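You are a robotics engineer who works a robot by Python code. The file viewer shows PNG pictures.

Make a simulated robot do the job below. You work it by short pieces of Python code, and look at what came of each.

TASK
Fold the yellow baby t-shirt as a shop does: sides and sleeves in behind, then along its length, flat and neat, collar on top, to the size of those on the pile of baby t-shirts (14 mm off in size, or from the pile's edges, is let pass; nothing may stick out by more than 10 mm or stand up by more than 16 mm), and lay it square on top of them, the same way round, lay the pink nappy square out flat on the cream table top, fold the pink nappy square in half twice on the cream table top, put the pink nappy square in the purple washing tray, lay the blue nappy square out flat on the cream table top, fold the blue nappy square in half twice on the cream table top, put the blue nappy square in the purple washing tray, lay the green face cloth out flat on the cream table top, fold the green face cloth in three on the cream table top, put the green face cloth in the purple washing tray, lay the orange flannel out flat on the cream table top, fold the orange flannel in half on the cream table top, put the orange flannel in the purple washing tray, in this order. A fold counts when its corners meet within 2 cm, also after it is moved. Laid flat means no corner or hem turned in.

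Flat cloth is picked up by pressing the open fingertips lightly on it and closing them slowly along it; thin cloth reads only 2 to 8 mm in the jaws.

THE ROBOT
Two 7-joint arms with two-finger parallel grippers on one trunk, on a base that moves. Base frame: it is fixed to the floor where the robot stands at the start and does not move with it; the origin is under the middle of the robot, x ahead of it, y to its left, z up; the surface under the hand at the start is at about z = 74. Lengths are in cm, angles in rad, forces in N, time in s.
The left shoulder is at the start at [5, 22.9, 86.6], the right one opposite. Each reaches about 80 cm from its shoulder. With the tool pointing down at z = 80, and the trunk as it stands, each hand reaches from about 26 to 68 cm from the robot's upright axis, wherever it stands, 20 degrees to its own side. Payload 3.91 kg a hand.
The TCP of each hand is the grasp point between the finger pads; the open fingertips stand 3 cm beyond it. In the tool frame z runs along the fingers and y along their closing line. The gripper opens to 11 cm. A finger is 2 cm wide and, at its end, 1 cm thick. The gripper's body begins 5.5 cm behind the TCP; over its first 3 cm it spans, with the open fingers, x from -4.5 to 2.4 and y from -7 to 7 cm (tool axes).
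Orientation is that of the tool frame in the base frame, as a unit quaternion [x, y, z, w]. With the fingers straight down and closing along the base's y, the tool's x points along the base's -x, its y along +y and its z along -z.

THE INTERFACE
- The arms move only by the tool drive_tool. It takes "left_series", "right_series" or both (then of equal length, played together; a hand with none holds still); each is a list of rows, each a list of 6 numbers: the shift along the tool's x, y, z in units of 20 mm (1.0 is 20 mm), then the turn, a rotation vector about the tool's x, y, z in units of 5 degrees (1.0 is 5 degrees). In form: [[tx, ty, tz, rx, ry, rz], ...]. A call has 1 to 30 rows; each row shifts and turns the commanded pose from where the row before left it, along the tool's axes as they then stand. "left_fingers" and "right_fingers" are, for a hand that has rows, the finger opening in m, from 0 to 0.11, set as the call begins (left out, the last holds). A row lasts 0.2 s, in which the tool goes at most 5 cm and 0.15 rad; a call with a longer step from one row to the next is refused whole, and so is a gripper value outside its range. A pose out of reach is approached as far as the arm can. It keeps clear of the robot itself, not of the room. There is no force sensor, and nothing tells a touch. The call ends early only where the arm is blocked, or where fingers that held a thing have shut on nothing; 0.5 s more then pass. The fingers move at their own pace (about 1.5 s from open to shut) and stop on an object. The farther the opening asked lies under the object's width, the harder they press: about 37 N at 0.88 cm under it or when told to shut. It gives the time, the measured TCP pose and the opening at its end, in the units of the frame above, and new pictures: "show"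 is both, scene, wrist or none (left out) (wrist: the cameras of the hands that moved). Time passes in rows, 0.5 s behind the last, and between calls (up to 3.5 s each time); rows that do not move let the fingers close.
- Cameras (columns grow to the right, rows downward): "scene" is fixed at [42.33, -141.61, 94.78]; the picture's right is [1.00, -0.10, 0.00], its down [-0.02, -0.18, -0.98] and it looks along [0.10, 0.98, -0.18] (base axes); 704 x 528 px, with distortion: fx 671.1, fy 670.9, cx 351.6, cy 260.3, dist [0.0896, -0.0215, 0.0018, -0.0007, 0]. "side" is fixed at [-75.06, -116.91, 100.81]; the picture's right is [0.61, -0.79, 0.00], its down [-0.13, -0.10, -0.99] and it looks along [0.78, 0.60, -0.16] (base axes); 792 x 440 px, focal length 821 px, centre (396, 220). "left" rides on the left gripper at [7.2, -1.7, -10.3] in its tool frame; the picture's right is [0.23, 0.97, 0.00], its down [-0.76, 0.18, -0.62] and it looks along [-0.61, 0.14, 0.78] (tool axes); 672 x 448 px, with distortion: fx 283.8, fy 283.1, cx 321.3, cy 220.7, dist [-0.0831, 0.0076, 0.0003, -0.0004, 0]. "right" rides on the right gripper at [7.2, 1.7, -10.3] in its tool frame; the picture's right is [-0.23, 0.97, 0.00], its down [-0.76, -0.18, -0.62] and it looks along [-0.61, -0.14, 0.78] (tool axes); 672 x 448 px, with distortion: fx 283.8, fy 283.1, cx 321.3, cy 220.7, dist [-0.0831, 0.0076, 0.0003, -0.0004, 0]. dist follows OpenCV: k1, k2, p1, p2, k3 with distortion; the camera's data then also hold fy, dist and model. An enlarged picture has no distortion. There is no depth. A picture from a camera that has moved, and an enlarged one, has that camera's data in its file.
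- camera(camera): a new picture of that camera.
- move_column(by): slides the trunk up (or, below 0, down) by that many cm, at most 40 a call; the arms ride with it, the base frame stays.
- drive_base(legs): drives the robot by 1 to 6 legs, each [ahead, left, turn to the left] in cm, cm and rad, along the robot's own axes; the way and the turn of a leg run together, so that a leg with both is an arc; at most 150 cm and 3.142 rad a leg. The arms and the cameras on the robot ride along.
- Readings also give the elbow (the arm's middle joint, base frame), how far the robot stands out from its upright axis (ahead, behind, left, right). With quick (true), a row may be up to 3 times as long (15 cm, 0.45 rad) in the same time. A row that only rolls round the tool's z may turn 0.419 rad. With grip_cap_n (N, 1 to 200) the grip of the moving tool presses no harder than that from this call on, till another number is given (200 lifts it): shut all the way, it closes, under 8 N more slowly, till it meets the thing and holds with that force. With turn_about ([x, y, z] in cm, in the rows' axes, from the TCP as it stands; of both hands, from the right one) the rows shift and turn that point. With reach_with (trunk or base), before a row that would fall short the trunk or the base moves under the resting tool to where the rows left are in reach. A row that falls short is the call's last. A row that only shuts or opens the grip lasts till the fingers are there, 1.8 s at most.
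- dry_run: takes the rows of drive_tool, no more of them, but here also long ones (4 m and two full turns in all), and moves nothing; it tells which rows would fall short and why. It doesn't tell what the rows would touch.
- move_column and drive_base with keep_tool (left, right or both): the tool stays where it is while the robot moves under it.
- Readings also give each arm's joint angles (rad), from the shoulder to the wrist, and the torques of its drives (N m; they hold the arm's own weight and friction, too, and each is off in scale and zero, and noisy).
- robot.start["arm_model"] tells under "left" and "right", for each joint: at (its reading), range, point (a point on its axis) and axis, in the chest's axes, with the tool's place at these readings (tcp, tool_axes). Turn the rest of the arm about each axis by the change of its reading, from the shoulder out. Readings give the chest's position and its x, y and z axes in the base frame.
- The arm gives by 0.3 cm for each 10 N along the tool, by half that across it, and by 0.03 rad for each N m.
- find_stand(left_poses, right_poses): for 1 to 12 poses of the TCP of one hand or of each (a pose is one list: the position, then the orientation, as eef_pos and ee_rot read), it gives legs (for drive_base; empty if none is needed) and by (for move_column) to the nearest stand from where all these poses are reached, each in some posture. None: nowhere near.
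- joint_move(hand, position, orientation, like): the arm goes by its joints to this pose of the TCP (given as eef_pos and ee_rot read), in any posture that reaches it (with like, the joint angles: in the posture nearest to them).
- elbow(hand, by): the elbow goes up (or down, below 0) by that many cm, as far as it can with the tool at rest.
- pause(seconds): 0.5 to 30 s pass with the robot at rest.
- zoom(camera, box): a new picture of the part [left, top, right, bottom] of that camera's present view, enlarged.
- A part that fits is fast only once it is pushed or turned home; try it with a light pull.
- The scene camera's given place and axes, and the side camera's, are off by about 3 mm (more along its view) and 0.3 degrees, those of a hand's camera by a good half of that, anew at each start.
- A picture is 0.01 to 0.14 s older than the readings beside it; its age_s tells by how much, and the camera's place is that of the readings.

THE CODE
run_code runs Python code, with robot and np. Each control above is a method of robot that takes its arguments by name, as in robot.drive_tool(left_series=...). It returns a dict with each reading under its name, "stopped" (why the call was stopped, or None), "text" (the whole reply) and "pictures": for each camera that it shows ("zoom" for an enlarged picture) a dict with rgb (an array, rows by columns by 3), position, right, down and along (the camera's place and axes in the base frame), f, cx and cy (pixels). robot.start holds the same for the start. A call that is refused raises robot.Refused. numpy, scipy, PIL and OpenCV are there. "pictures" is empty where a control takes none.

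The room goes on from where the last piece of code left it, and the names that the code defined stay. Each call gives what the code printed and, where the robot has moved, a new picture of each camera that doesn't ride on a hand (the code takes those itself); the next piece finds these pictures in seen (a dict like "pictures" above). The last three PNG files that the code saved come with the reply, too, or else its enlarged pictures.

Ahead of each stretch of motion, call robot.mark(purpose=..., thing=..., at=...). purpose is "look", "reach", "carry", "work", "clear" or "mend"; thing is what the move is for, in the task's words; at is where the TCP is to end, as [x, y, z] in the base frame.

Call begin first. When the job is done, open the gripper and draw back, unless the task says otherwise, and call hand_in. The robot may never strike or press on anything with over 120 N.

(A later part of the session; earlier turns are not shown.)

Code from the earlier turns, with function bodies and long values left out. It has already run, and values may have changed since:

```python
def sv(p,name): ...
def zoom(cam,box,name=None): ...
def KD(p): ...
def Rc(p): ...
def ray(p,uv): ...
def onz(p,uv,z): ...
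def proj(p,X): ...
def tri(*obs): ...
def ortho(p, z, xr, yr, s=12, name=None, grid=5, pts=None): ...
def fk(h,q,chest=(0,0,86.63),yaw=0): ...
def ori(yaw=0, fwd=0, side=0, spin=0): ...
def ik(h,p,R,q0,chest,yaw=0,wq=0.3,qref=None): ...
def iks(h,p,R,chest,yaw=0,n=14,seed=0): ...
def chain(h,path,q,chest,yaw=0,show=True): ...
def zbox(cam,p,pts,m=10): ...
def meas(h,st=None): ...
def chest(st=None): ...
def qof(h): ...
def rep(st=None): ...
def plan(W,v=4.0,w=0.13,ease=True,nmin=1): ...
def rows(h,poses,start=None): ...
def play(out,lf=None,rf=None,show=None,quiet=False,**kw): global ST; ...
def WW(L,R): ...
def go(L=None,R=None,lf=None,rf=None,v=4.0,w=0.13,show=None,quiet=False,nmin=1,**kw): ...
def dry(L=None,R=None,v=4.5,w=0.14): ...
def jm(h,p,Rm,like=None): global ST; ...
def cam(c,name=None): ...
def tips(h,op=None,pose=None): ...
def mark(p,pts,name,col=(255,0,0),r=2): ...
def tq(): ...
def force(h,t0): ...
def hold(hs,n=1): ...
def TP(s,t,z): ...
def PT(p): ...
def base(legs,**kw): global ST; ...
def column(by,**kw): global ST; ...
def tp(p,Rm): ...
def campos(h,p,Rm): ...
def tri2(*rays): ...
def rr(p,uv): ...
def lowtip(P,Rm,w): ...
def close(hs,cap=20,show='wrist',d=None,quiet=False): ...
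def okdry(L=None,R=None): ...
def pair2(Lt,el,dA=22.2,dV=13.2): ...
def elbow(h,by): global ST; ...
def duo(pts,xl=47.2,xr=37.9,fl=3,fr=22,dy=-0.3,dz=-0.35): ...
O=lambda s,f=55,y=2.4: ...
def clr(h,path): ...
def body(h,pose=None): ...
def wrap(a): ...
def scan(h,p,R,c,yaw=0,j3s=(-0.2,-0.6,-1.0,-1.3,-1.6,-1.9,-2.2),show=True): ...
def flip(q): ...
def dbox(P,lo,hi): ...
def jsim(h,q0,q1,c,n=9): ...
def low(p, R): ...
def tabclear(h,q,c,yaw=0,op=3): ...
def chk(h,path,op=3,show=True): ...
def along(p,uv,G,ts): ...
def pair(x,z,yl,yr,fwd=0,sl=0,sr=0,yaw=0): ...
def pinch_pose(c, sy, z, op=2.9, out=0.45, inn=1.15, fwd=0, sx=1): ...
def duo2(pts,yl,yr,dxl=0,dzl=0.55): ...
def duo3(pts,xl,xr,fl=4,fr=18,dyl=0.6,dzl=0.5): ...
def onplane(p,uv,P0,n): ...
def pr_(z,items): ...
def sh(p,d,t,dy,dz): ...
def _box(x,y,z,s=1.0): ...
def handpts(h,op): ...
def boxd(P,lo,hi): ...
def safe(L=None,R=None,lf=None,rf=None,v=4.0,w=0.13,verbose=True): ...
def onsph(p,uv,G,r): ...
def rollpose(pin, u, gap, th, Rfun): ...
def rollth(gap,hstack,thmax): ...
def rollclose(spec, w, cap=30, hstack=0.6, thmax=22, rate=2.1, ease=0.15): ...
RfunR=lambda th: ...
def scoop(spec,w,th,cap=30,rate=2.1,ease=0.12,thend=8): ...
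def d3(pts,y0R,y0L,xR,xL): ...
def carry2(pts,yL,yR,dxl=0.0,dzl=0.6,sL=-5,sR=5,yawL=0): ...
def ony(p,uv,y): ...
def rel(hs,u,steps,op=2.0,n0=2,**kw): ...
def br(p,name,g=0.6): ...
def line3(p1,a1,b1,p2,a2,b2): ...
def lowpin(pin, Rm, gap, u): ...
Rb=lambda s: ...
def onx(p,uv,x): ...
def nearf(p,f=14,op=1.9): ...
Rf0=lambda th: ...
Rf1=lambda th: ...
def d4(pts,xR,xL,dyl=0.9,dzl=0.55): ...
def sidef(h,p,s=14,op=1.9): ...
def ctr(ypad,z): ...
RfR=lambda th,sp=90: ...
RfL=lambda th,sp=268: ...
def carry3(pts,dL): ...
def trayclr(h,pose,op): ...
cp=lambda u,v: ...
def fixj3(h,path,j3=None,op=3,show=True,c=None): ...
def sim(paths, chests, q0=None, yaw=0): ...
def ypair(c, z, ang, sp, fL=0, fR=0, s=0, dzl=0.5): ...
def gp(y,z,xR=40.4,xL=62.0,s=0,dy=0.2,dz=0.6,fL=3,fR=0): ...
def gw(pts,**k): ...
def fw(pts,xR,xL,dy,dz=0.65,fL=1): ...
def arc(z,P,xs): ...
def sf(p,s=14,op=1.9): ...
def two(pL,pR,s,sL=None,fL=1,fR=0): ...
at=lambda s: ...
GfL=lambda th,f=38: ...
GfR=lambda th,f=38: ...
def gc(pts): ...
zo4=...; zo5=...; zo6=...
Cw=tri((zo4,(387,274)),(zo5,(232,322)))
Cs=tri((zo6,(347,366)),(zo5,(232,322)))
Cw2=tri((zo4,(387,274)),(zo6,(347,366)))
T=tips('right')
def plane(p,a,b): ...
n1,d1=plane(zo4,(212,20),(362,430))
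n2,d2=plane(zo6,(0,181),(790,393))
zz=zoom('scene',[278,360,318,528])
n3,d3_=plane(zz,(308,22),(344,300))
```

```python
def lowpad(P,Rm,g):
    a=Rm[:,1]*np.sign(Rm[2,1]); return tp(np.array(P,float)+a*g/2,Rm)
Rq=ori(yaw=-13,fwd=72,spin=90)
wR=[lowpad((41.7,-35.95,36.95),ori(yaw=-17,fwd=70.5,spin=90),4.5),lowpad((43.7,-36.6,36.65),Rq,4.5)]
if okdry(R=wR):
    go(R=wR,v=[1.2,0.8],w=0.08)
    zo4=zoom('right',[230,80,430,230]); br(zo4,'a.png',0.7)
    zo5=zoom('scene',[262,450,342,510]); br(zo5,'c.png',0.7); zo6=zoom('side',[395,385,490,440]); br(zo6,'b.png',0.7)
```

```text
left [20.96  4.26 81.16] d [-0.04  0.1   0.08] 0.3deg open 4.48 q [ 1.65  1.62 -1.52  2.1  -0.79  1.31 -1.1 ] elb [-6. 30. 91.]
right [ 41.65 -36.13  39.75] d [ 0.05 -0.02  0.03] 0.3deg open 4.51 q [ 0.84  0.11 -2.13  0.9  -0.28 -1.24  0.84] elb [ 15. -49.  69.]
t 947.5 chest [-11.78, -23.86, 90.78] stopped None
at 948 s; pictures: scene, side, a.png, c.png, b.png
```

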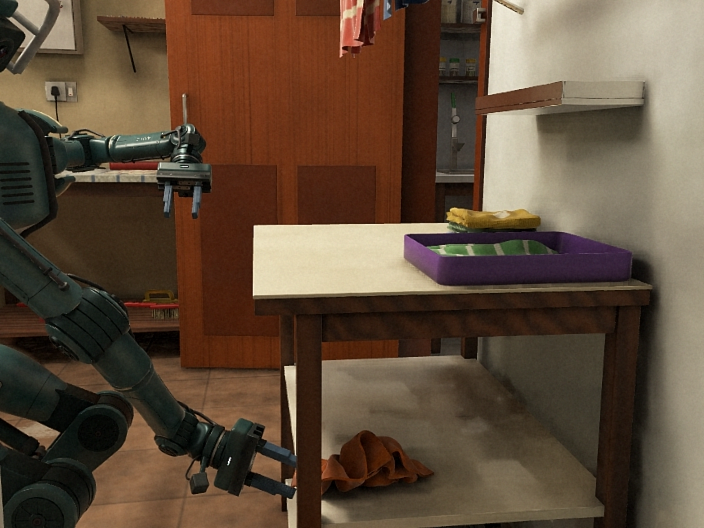

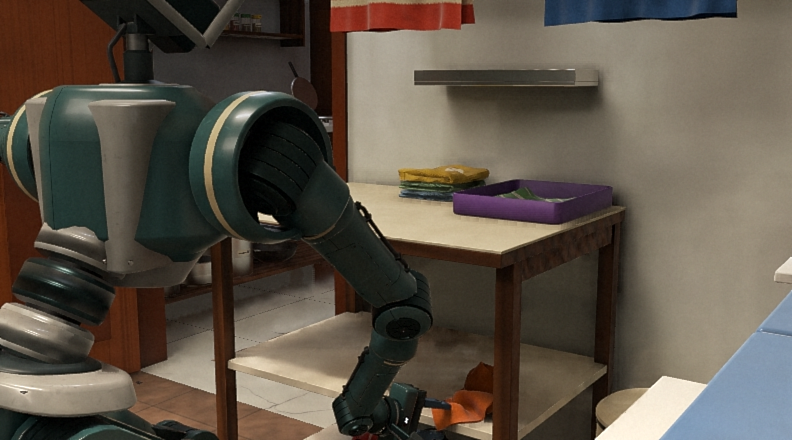

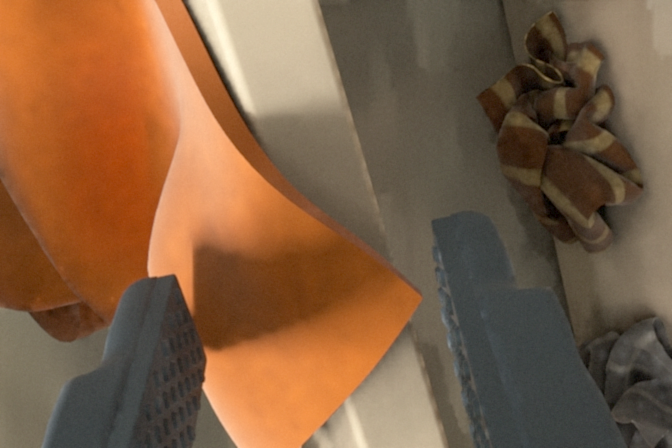

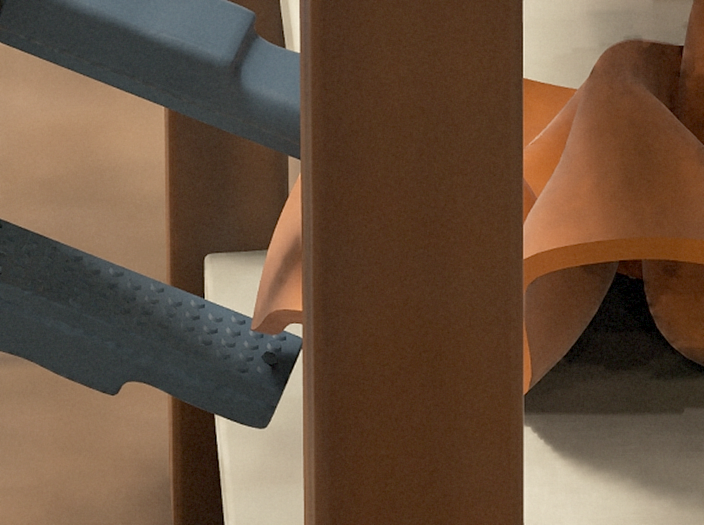

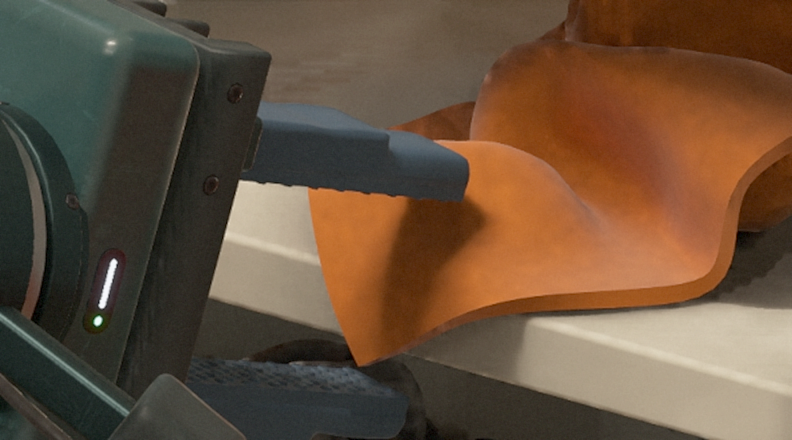

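```python
Rq=ori(yaw=-13,fwd=74,spin=90)
wR=[lowpad(P_,Rq,4.5) for P_ in [(43.1,-36.45,37.5),(42.8,-36.4,38.6),(43.0,-36.45,39.9),(44.5,-36.75,40.35)]]
if okdry(R=wR):
    go(R=wR,v=0.7,w=0.08)
    zo4=zoom('right',[230,80,430,230]); br(zo4,'a.png',0.7)
    zo5=zoom('scene',[262,440,342,500]); br(zo5,'c.png',0.7); zo6=zoom('side',[395,380,490,435]); br(zo6,'b.png',0.7)
```

```text
left [20.96  4.26 81.17] d [-0.04  0.1   0.09] 0.3deg open 4.48 q [ 1.65  1.62 -1.52  2.1  -0.79  1.31 -1.1 ] elb [-6. 30. 91.]
right [ 42.36 -36.29  43.42] d [ 0.07 -0.05  0.08] 0.4deg open 4.51 q [ 0.91  0.18 -2.11  1.07 -0.29 -1.32  0.78] elb [ 17. -51.  71.]
t 949.7 chest [-11.78, -23.86, 90.78] stopped None
at 950 s; pictures: scene, side, a.png, c.png, b.png
```

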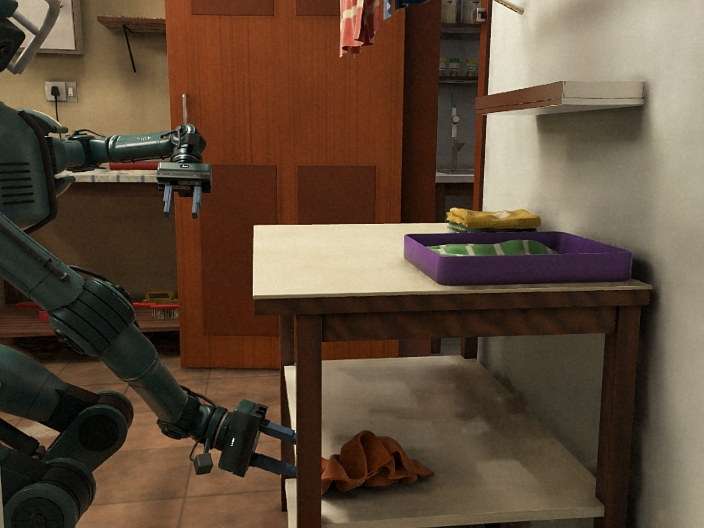

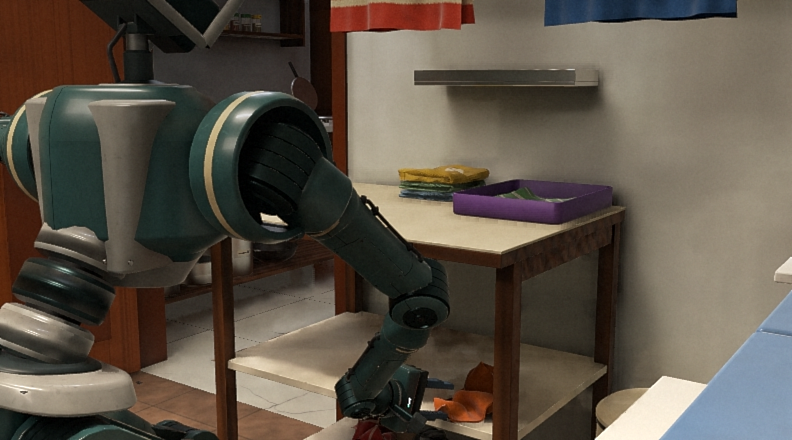

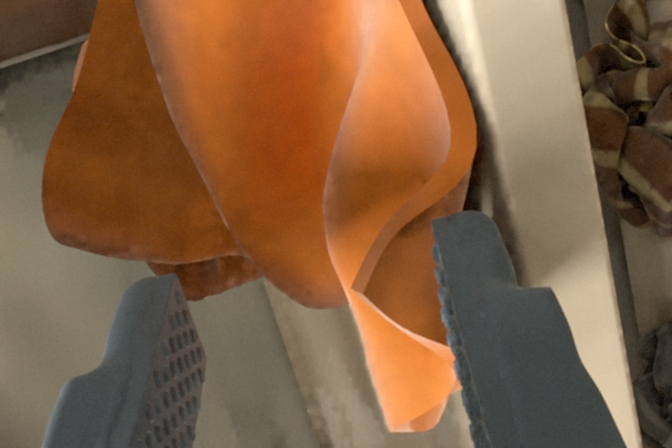

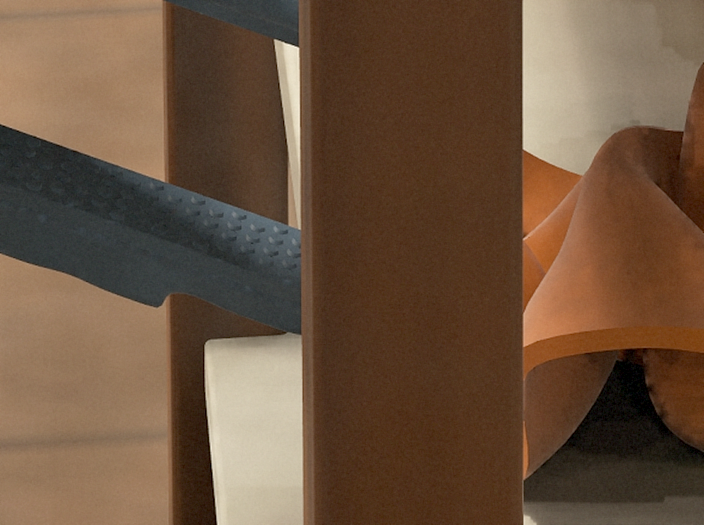

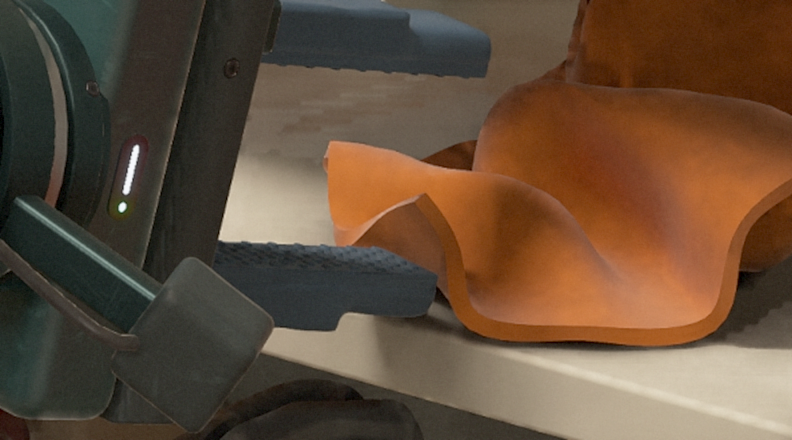

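```python
p,Rm=meas('right')
for nm,a,b in [('corner',(352,290),(424,194)),('hemR mid',(437,200),(455,255)),('hemR low',(470,140),(470,315)),('hemL low',(452,350),(342,246)),('ridge',(326,200),(545,195))]:
    X,r=tri((zo4,a),(zo6,b)); print(nm,X,r,(Rm.T@(X-p)).round(2))
print(tips('right').round(2),proj(zo6,tips('right')[[0,2,4,6]]).round())
```

```text
corner [ 45.8  -36.41  41.9 ] [0.23, 0.23] [-0.68  0.52  3.66]
hemR mid [ 45.3  -37.6   40.43] [0.61, 0.61] [0.59 2.   3.87]
hemR low [ 44.01 -38.76  39.92] [0.41, 0.41] [2.01 2.77 3.06]
hemL low [ 44.48 -35.04  40.67] [0.27, 0.27] [-1.71  2.15  2.47]
ridge [ 48.83 -37.72  41.29] [0.15, 0.15] [-0.1   0.21  6.96]
[[ 46.   -36.12  44.75]
 [ 46.22 -36.17  45.52]
 [ 45.54 -38.07  44.76]
 [ 45.76 -38.12  45.53]
 [ 44.79 -35.84  40.42]
 [ 44.57 -35.8   39.65]
 [ 44.33 -37.79  40.42]
 [ 44.11 -37.74  39.66]] [[425.  80.]
 [484. 105.]
 [384. 271.]
 [443. 297.]]
at 950 s; pictures: none, as the robot has not moved
```

```python
Rq=ori(yaw=-13,fwd=66,spin=90)
wR=[lowpad((43.4,-36.45,39.7),Rq,4.5)]
if okdry(R=wR):
    go(R=wR,v=0.5,w=0.06)
    zo4=zoom('right',[230,80,430,230]); br(zo4,'a.png',0.7)
    zo6=zoom('side',[395,380,490,435]); br(zo6,'b.png',0.7)
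```

```text
left [20.96  4.26 81.17] d [-0.04  0.1   0.09] 0.3deg open 4.48 q [ 1.65  1.62 -1.52  2.1  -0.79  1.31 -1.1 ] elb [-6. 30. 91.]
right [ 41.7  -36.08  43.04] d [ 0.08 -0.04  0.06] 0.4deg open 4.51 q [ 0.94  0.23 -2.07  1.17 -0.19 -1.26  0.7 ] elb [ 17. -52.  72.]
t 951.0 chest [-11.78, -23.86, 90.78] stopped None
at 951 s; pictures: scene, side, a.png, b.png
```

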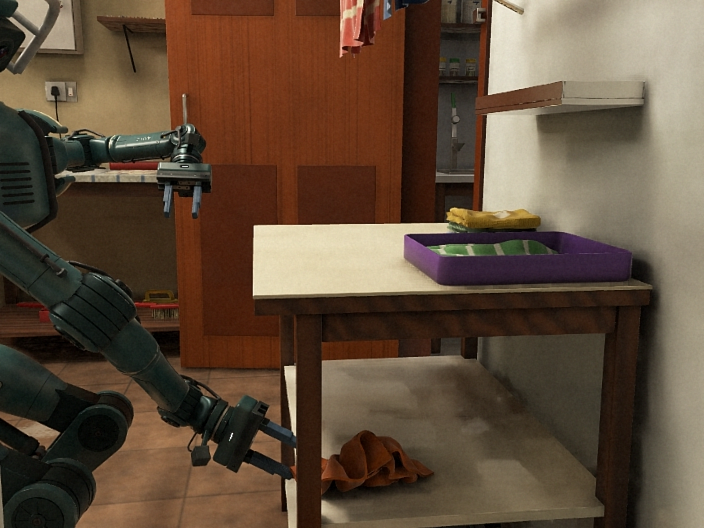

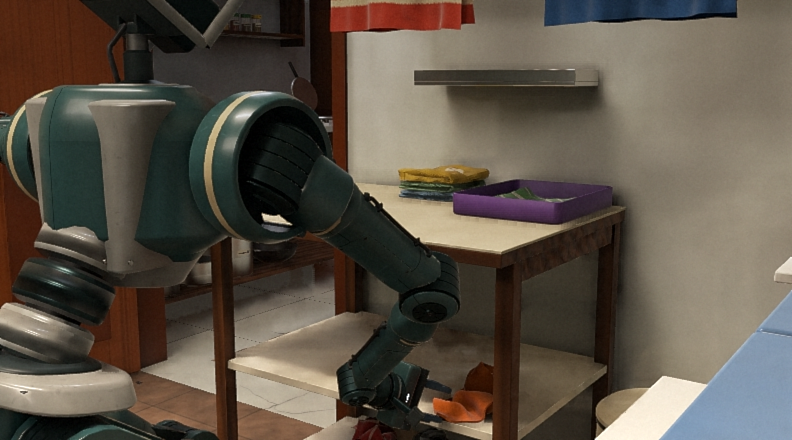

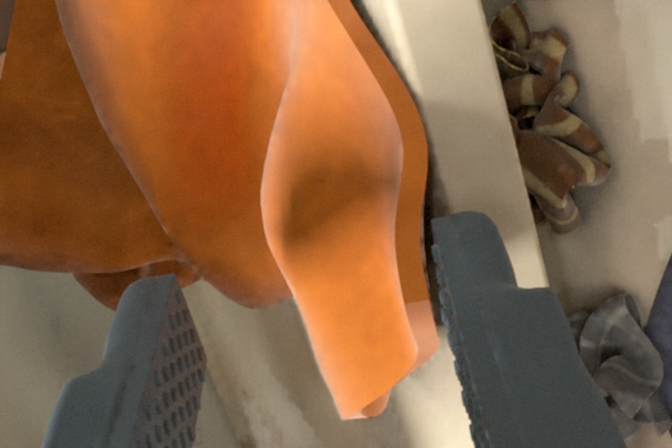

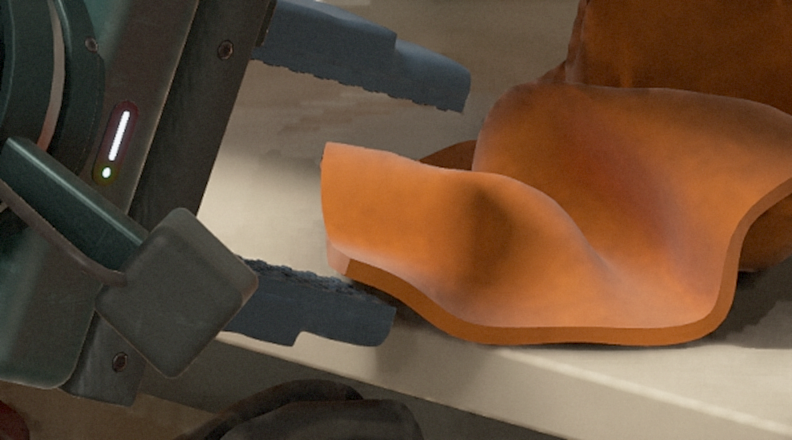

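```python
gaps=[max(0.5,4.5-2.1*(0.2*i+0.12)) for i in range(1,11)]
P0=np.array([43.4,-36.45,39.7])
play({'right':[lowpad(P0+np.array([0.25,-0.05,0.25])*min(1,(i+1)/8),Rq,g) for i,g in enumerate(gaps)]},rf=0,grip_cap_n=35)
zo4=zoom('right',[230,80,430,230]); br(zo4,'a.png',0.7)
zo6=zoom('side',[395,380,490,435]); br(zo6,'b.png',0.7); zo5=zoom('scene',[262,440,342,500]); br(zo5,'c.png',0.7)
```

```text
left [20.97  4.26 81.16] d [-0.03  0.1   0.08] 0.3deg open 4.48 q [ 1.65  1.62 -1.52  2.1  -0.79  1.31 -1.1 ] elb [-6. 30. 91.]
right [ 41.15 -36.    41.43] d [ 0.07 -0.09  0.03] 0.4deg open 0.25 q [ 0.91  0.19 -2.1   1.1  -0.2  -1.24  0.74] elb [ 17. -51.  71.]
t 953.2 chest [-11.78, -23.86, 90.82] stopped None
at 953 s; pictures: scene, side, a.png, b.png, c.png
```

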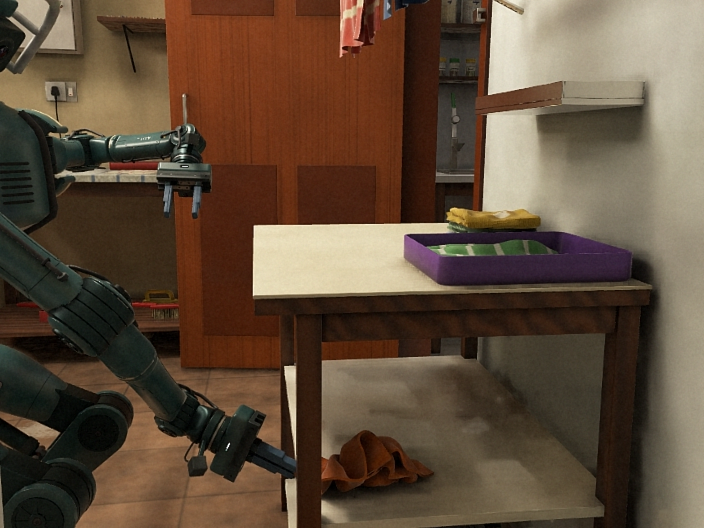

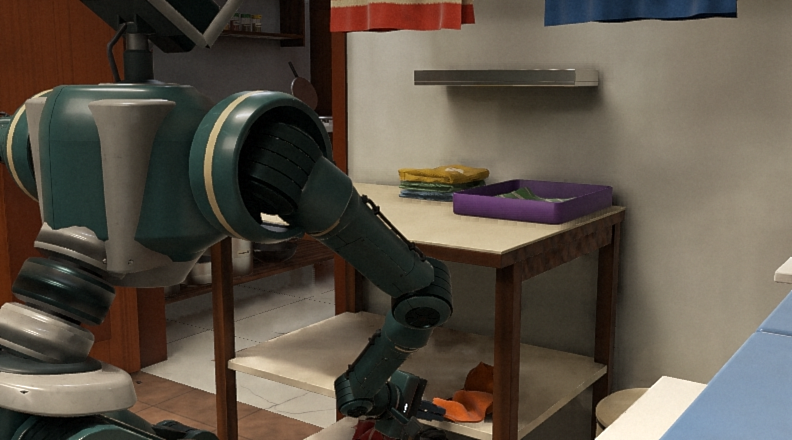

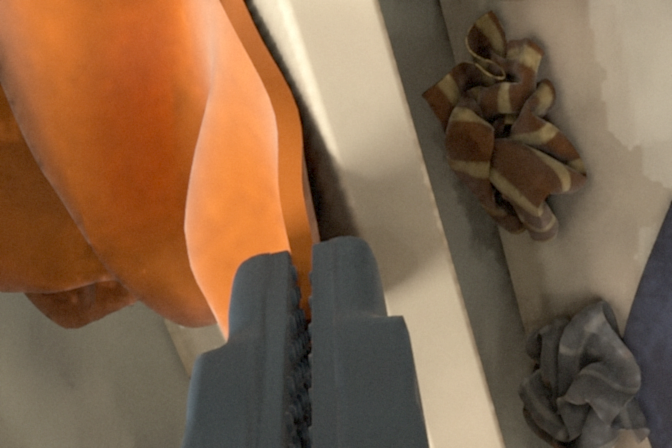

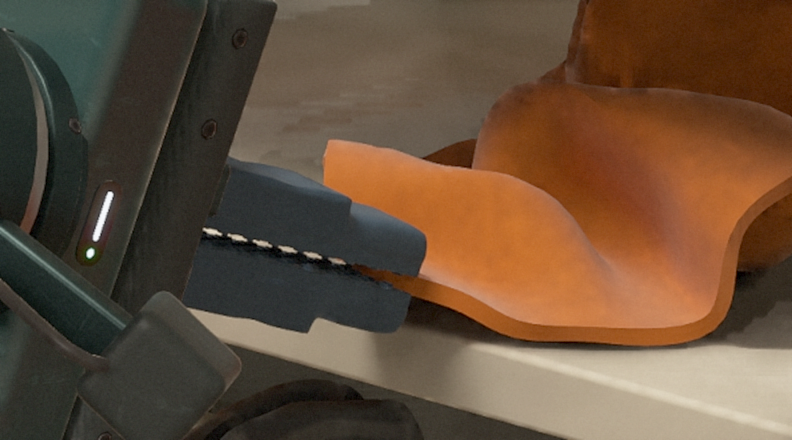

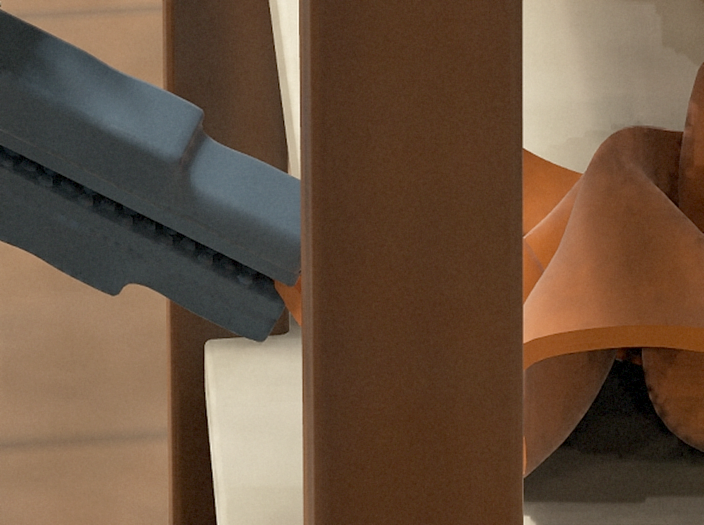

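```python
wR=[tp((41,-35.5,44),ori(yaw=-11,fwd=57,spin=90)),tp((33.5,-33,53),ori(yaw=-7,fwd=40,spin=90)),tp((27,-31,68),ori(yaw=-3,fwd=21,spin=90)),tp((24,-31,85),ori(fwd=3,side=-4,spin=90))]
c_=chk('right',wR,0.3); s_=safe(R=wR); print(c_,s_)
if c_>3 and s_[0]>3 and okdry(R=wR):
    robot.mark(purpose='carry',thing='orange flannel',at=list(wR[-1][0]))
    go(R=wR,v=[1.8,2.6,3.0,3.0],w=0.12)
    ST=robot.pause(seconds=1.0)
    ps=cam('scene'); pd2=cam('side')
    zs=zoom('scene',[100,170,280,450],'s.png'); zd=zoom('side',[250,170,450,420],'d.png'); pl=cam('left','l.png')
```

```text
[ 0.86  0.39 -1.79  1.46 -0.18 -1.27  0.4 ] elb [ 15. -57.  71.] wr [ 23. -32.  56.] [15.5, 12.9, 49.6, 7.9, 5.5]
[ 1.01  0.52 -1.7   1.97  0.26 -1.5   0.17] elb [ 17. -61.  76.] wr [ 19. -31.  70.] [8.5, 9.5, 49.0, 12.8, 17.4]
[ 1.65  0.51 -1.73  2.22  1.19 -1.51  0.22] elb [ 21. -60.  93.] wr [ 19. -31.  89.] [8.7, 13.6, 49.1, 18.0, 33.6]
[ 2.2   0.46 -1.71  1.93  2.08 -1.58 -0.16] elb [ 17. -59. 107.] wr [ 23. -29. 107.] [16.3, 21.7, 53.6, 25.0, 50.0]
hand-hand [37.6 34.4 31.8 29.7 28.3 27.4 27.3 27.4 27.2 27.2 27.3 27.9 29.2 30. ] {}
7.9 (np.float64(27.158474321168914), np.float64(26.427278045559966))
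left [20.97  4.25 81.18] d [-0.03  0.09  0.1 ] 0.2deg open 4.48 q [ 1.65  1.62 -1.52  2.1  -0.79  1.31 -1.1 ] elb [-6. 30. 91.]
right [ 23.81 -30.83  88.09] d [-0.03 -0.04  0.1 ] 0.1deg open 0.22 q [ 1.96  0.47 -1.45  1.94  1.94 -1.78 -0.06] elb [ 20. -59. 102.]
t 957.7 chest [-11.77, -23.85, 90.89] stopped None
at 961 s; pictures: scene, side, s.png, d.png, l.png
```

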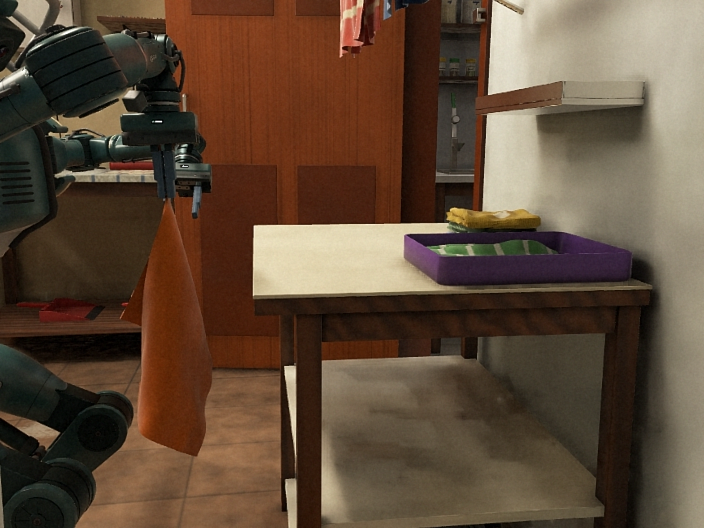

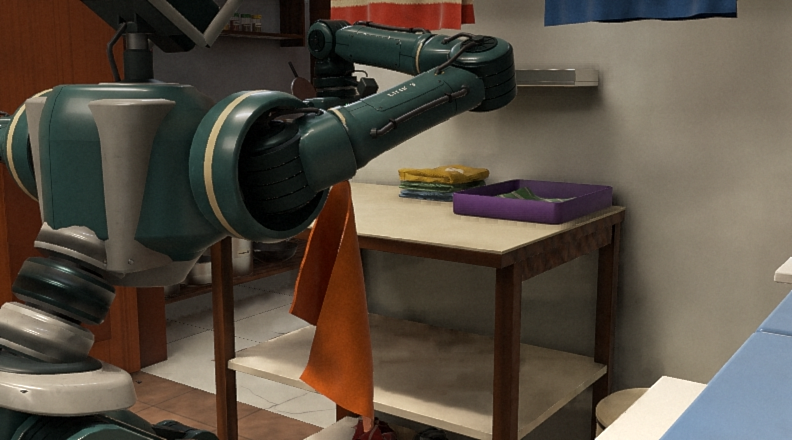

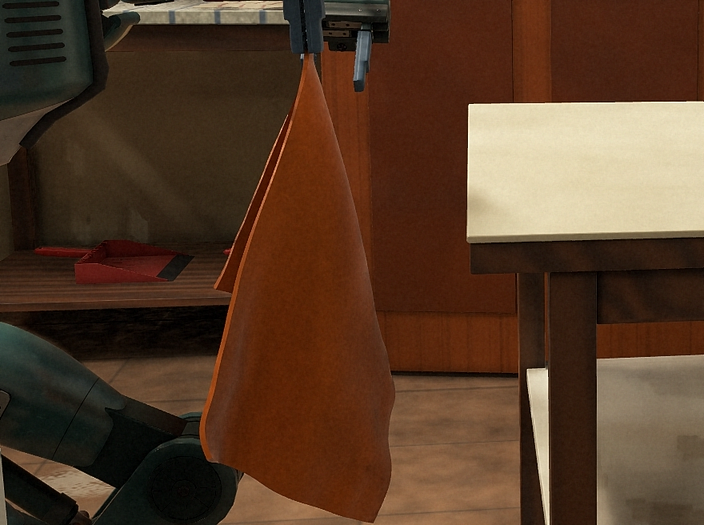

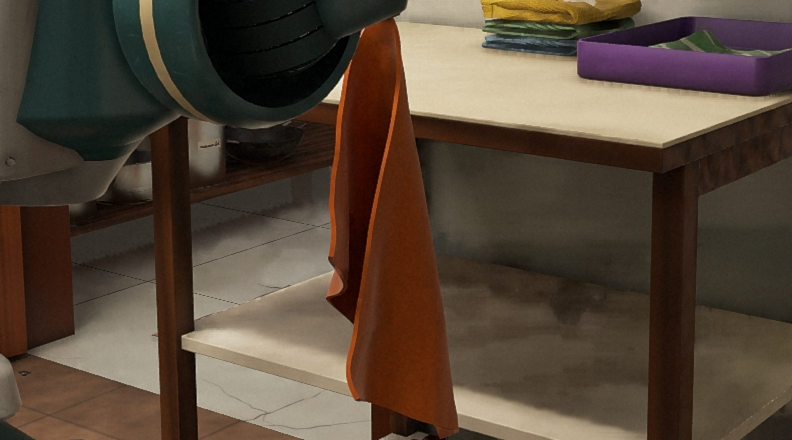

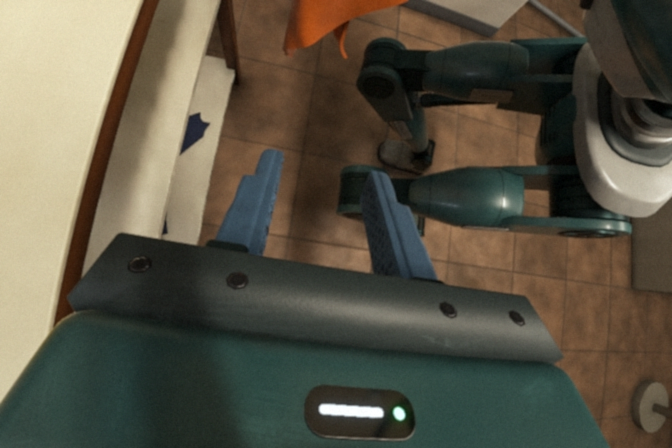

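```python
ST=robot.pause(seconds=2.0)
zs=zoom('scene',[90,190,250,470],'s.png'); zd=zoom('side',[270,170,400,430],'d.png'); pr=cam('right','r.png')
zs2=zoom('scene',[90,190,250,470]); print(np.abs(zs2['rgb'].astype(float)-zs['rgb']).mean())
```

```text
2.504237012987013
at 968 s; pictures: scene, side, s.png, d.png, r.png
```

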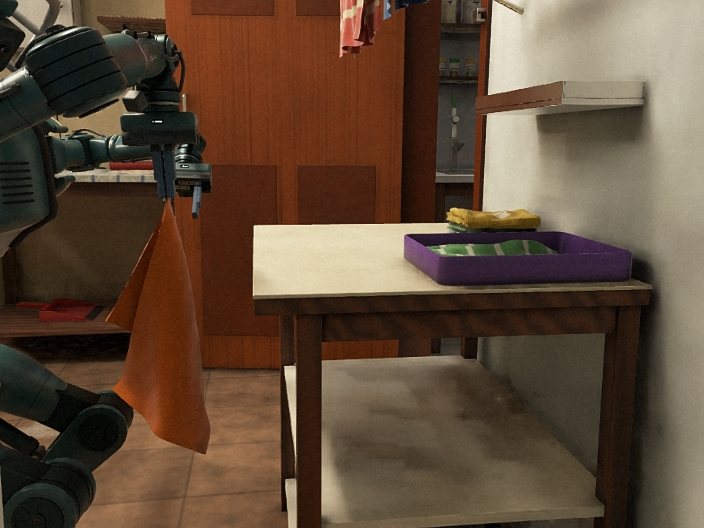

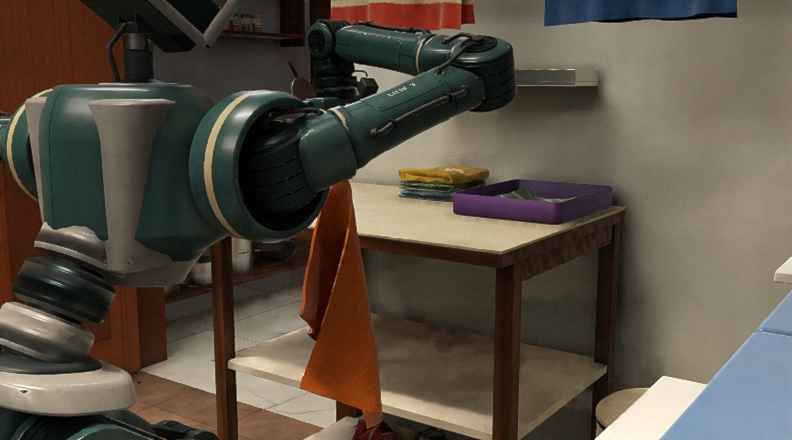

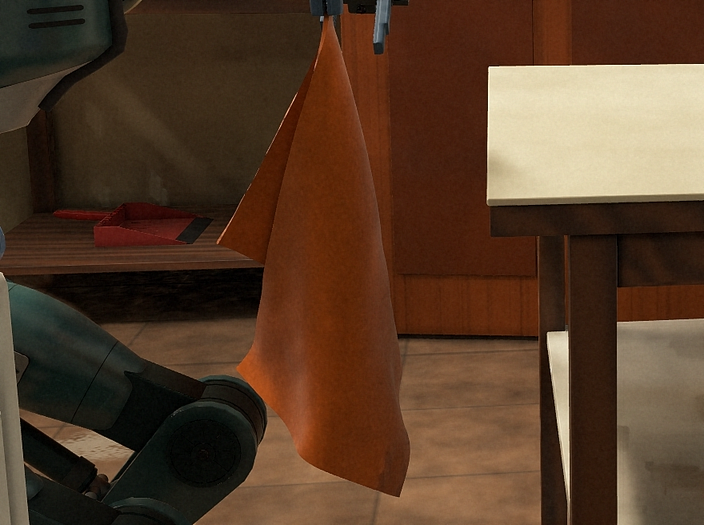

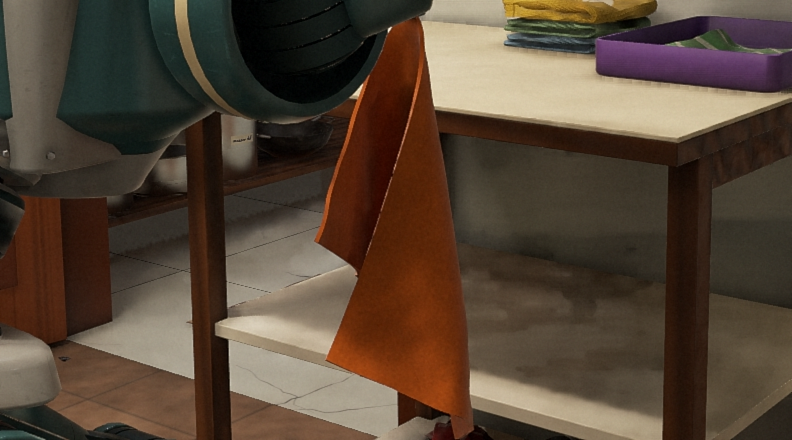

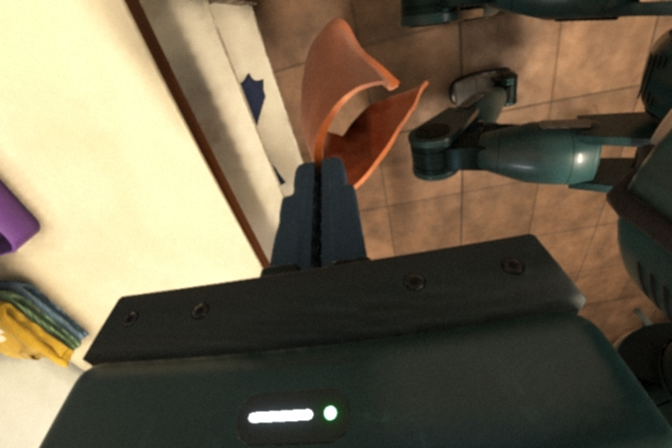

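```python
G=tips('right').mean(0); print('grip',G)
K1=tri((zs,(217,243)),(zd,(315,241))); K2=tri((zs,(236,369)),(zd,(326,359))); K3=tri((zs,(400,496)),(zd,(458,437)))
print(K1,K2,K3); print('wrist',tri((zs,(217,243)),(pr,(428,81))),tri((zs,(236,369)),(pr,(398,85))))
Gc=G+[-0.3,0,0.6+1.6]
print([np.linalg.norm(k[0]-Gc).round(1) for k in (K1,K2,K3)],np.linalg.norm(K2[0]-K3[0]))
print('K1 flap dir',tri((zs,(262,266)),(zd,(357,272))), onz(pr,(356,188),60).round(1),onz(pr,(385,140),62).round(1))
```

```text
grip [ 24.00120037 -31.03332567  85.06124221]
(array([ 12.71, -28.65,  65.5 ]), [0.34, 0.34]) (array([ 13.71, -28.78,  53.81]), [0.42, 0.42]) (array([ 28.3 , -32.71,  42.38]), [0.11, 0.11])
wrist (array([ 13.53, -30.83,  65.68]), [0.31, 0.31]) (array([ 14.45, -28.7 ,  53.33]), [0.83, 0.83])
[np.float64(24.5), np.float64(35.0), np.float64(45.1)] 18.946184312414992
K1 flap dir (array([ 16.63, -29.99,  62.75]), [0.53, 0.53]) [ 23.8 -16.2  60. ] [ 18.8 -23.7  62. ]
at 968 s; pictures: none, as the robot has not moved
```

```python
wR=[tp((24,-31,85),ori(yaw=-112,fwd=3,side=-4,spin=90))]
wL=[tp((26.5,-14.5,68.5),ori(yaw=15,side=-70,spin=90))]
c_=chk('left',wL,4.5); clr('right',wR); s_=safe(L=wL,R=wR); print(c_,s_)
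if c_>2 and s_[0]>3 and okdry(L=wL,R=wR):
    robot.mark(purpose='reach',thing='orange flannel',at=[28,-20,67])
    go(L=wL,R=wR,v=1.2,w=0.085)
    ST=robot.pause(seconds=3.0)
    pl=cam('left','l.png'); pr=cam('right','r.png'); zd=zoom('side',[270,200,410,360]); br(zd,'d.png',0.7)
```

```text
[ 1.03  1.25 -1.51  2.16 -0.67  0.34 -1.42] elb [ 3. 28. 85.] wr [21.  5. 76.] [6.0, 10.8, 19.7, 32.5, 31.9]
[ 2.2   0.47 -1.78  1.85  2.21 -1.56  1.69] elb [ 16. -59. 107.] wrist [ 25.9 -30.5 106.9] cam [ 19.1 -26.4  98.7]
hand-hand [29.4 28.1 26.8 25.7 24.6 23.7 22.9 22.4 22.  21.8 21.8 22.  22.  21.6
 21.1 20.8 20.6] {}
6.0 (np.float64(20.649284484033362), np.float64(22.964754897994904))
left [ 25.67 -11.72  69.55] d [-0.1   0.06  0.02] 0.2deg open 4.48 q [ 1.2   1.26 -1.7   2.17 -0.53  0.31 -1.53] elb [ 4. 28. 86.]
right [ 24.26 -31.01  88.07] d [ 0.01 -0.08  0.08] 0.2deg open 0.22 q [ 2.15  0.48 -1.71  1.85  2.18 -1.61  1.72] elb [ 17. -59. 106.]
t 975.0 chest [-11.76, -23.87, 90.71] stopped None
at 979 s; pictures: scene, side, l.png, r.png, d.png
```

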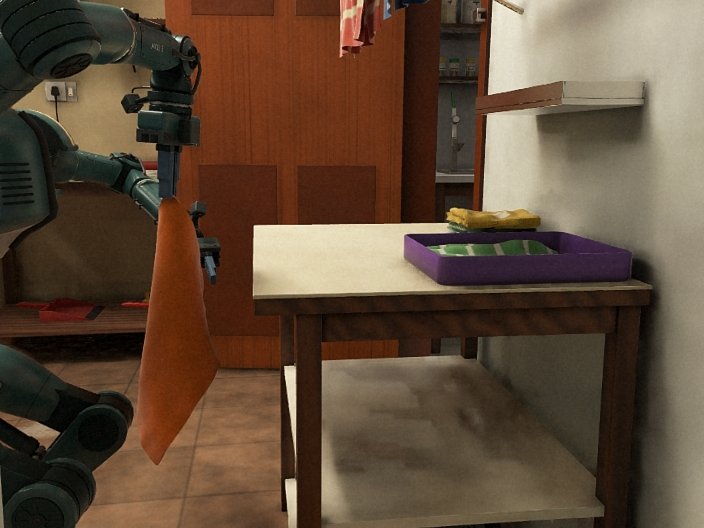

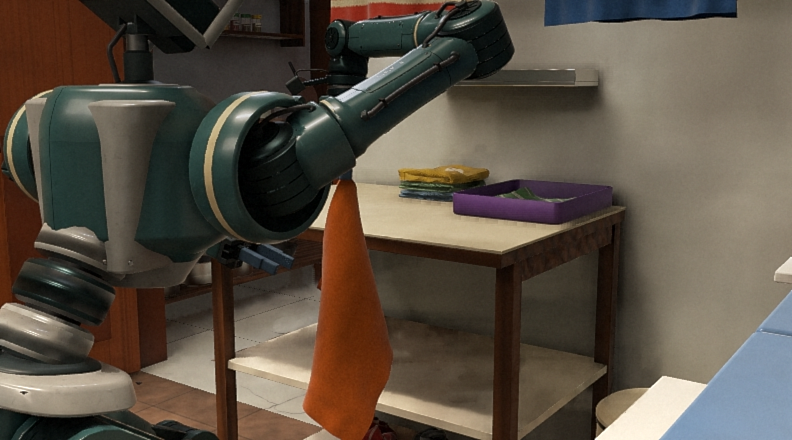

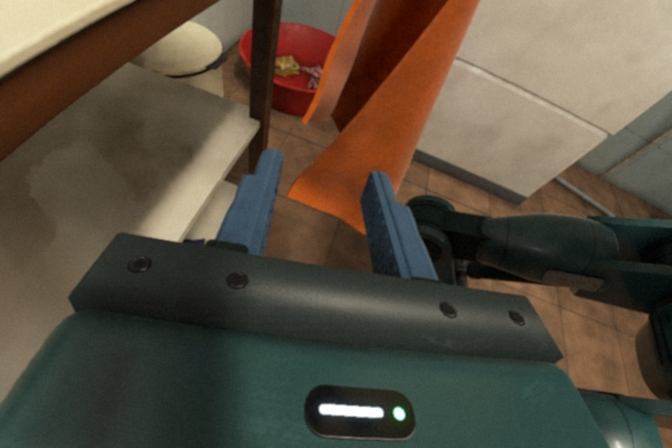

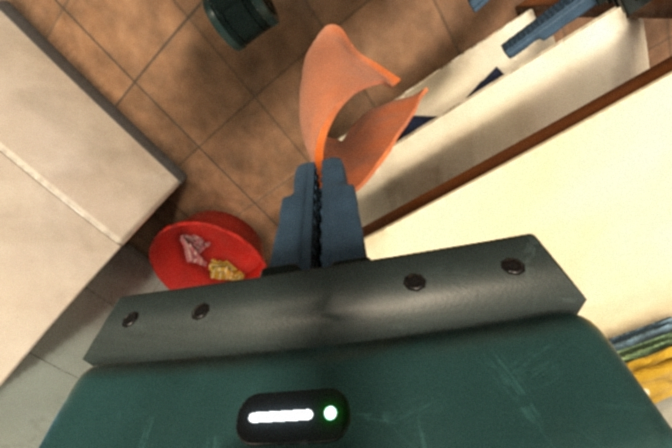

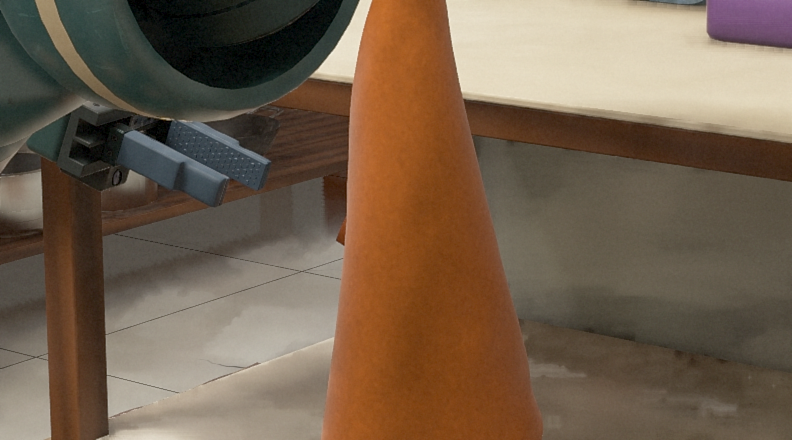

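```python
zl=zoom('left',[265,10,445,160]); br(zl,'a.png',0.7); zr=zoom('right',[330,50,480,200]); br(zr,'b.png',0.7)
print(tri((pl,(305,122)),(pr,(427,88))),tri((pl,(305,122)),(zd,(337,241))),tri((pr,(427,88)),(zd,(337,241))))
```

```text
(array([ 29.42, -22.04,  64.73]), [0.3, 0.3]) (array([ 29.1 , -20.52,  65.63]), [0.47, 0.47]) (array([ 28.32, -21.71,  65.72]), [0.69, 0.69])
at 979 s; pictures: a.png, b.png
```

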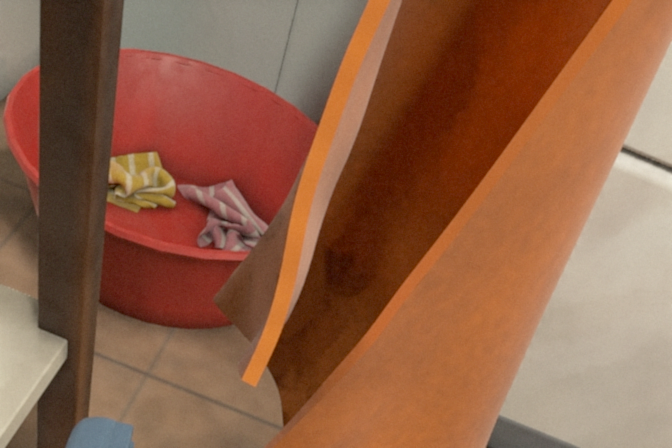

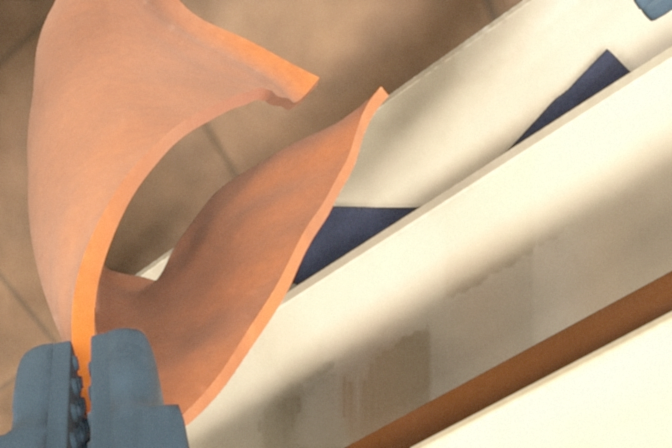

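```python
zl1=zl; X=np.array([29.25,-21.0,65.4]); Rq=ori(yaw=9,side=-70,spin=90); xt,zt=Rq[:,0],Rq[:,2]; print(xt,zt)
wL=[tp(X+1.1*xt-1.3*zt,Rq)]
if okdry(L=wL) and chk('left',wL,4.0)>2:
    go(L=wL,lf=4.0,v=1.3,w=0.06)
    zl=zoom('left',[240,70,420,220]); br(zl,'a.png',0.7); zr=zoom('right',[360,30,510,150]); br(zr,'b.png',0.7); zd=zoom('side',[290,240,360,295]); br(zd,'d.png',0.7)
```

```text
[ 0.05350374 -0.33780931  0.93969262] [ 0.14700031 -0.92812345 -0.34202014]
[ 1.18  1.01 -1.66  1.99 -0.61  0.35 -1.45] elb [10. 24. 84.] wr [26.  0. 74.] [2.8, 7.5, 18.8, 26.0, 29.6]
left [ 28.59 -17.31  67.91] d [-0.09  0.07  0.01] 0.2deg open 3.98 q [ 1.23  1.   -1.73  2.   -0.51  0.32 -1.54] elb [10. 24. 84.]
right [ 24.27 -31.01  88.06] d [ 0.02 -0.08  0.07] 0.3deg open 0.22 q [ 2.15  0.48 -1.71  1.86  2.17 -1.61  1.72] elb [ 17. -59. 106.]
t 981.3 chest [-11.76, -23.87, 90.88] stopped None
at 982 s; pictures: scene, side, a.png, b.png, d.png
```

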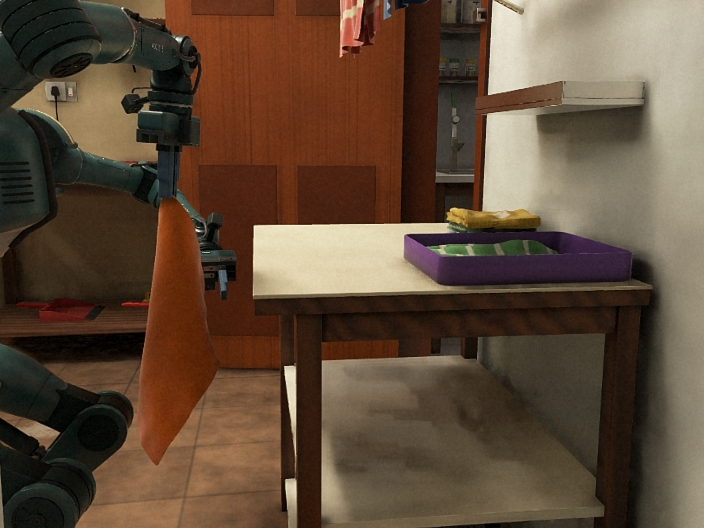

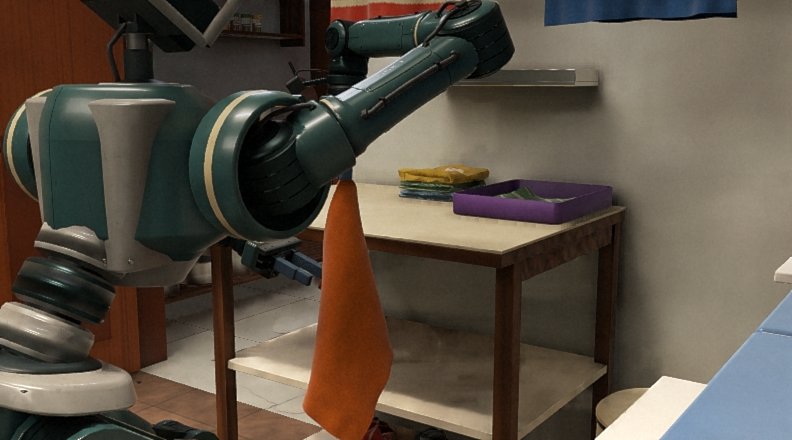

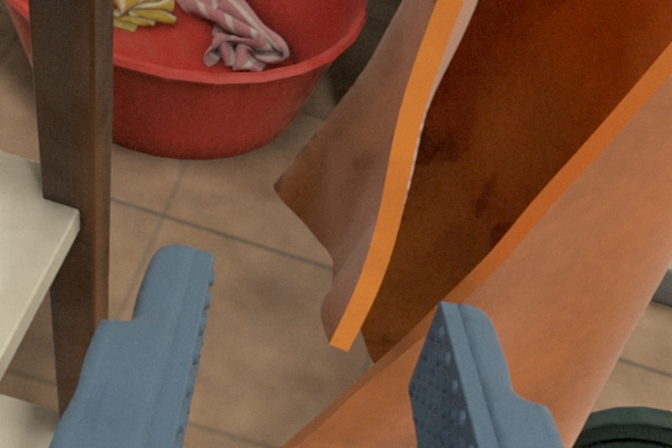

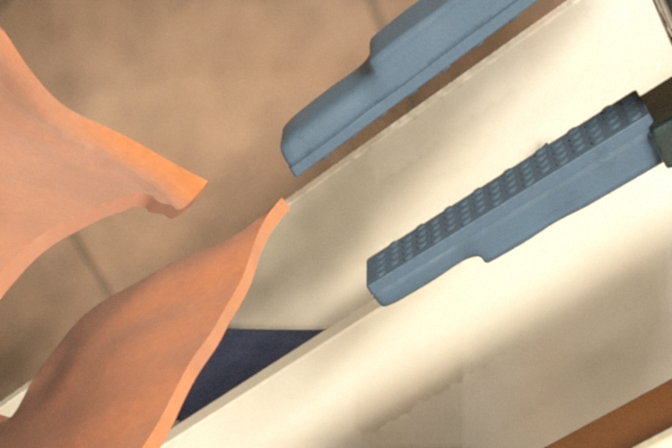

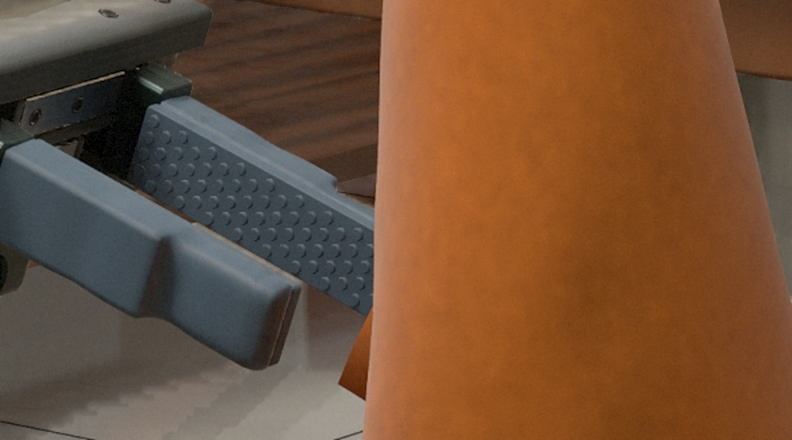

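```python
p,Rm=meas('left'); T=tips('left'); print(T.round(2)); print(proj(zd,T[[0,2,4,6]]).round())
near=[i for i in (0,2,4,6) if T[i][0]<29]; uv=proj(zd,T[near]); off=uv.mean(0)-np.array([289,325.5]); print(off)
X,r=tri((zl,(333,345)),(zd,np.array([338,384])+off)); print(X,r,(Rm.T@(X-p)).round(2))
print(tri((zl,(340,347)),(zl1,(250,383))))
```

```text
[[ 30.95 -19.44  65.95]
 [ 31.74 -19.31  65.95]
 [ 31.06 -20.12  67.83]
 [ 31.85 -19.99  67.83]
 [ 27.02 -20.07  65.94]
 [ 26.23 -20.2   65.94]
 [ 27.13 -20.75  67.82]
 [ 26.34 -20.87  67.81]]
[[380. 329.]
 [404. 251.]
 [280. 368.]
 [304. 287.]]
[3.08400755 1.98148662]
[ 28.36 -20.74  65.4 ] [0.08, 0.08] [-1.21  0.78  4.01]
(array([ 27.98, -22.55,  63.62]), [0.23, 0.23])
at 982 s; pictures: none, as the robot has not moved
```

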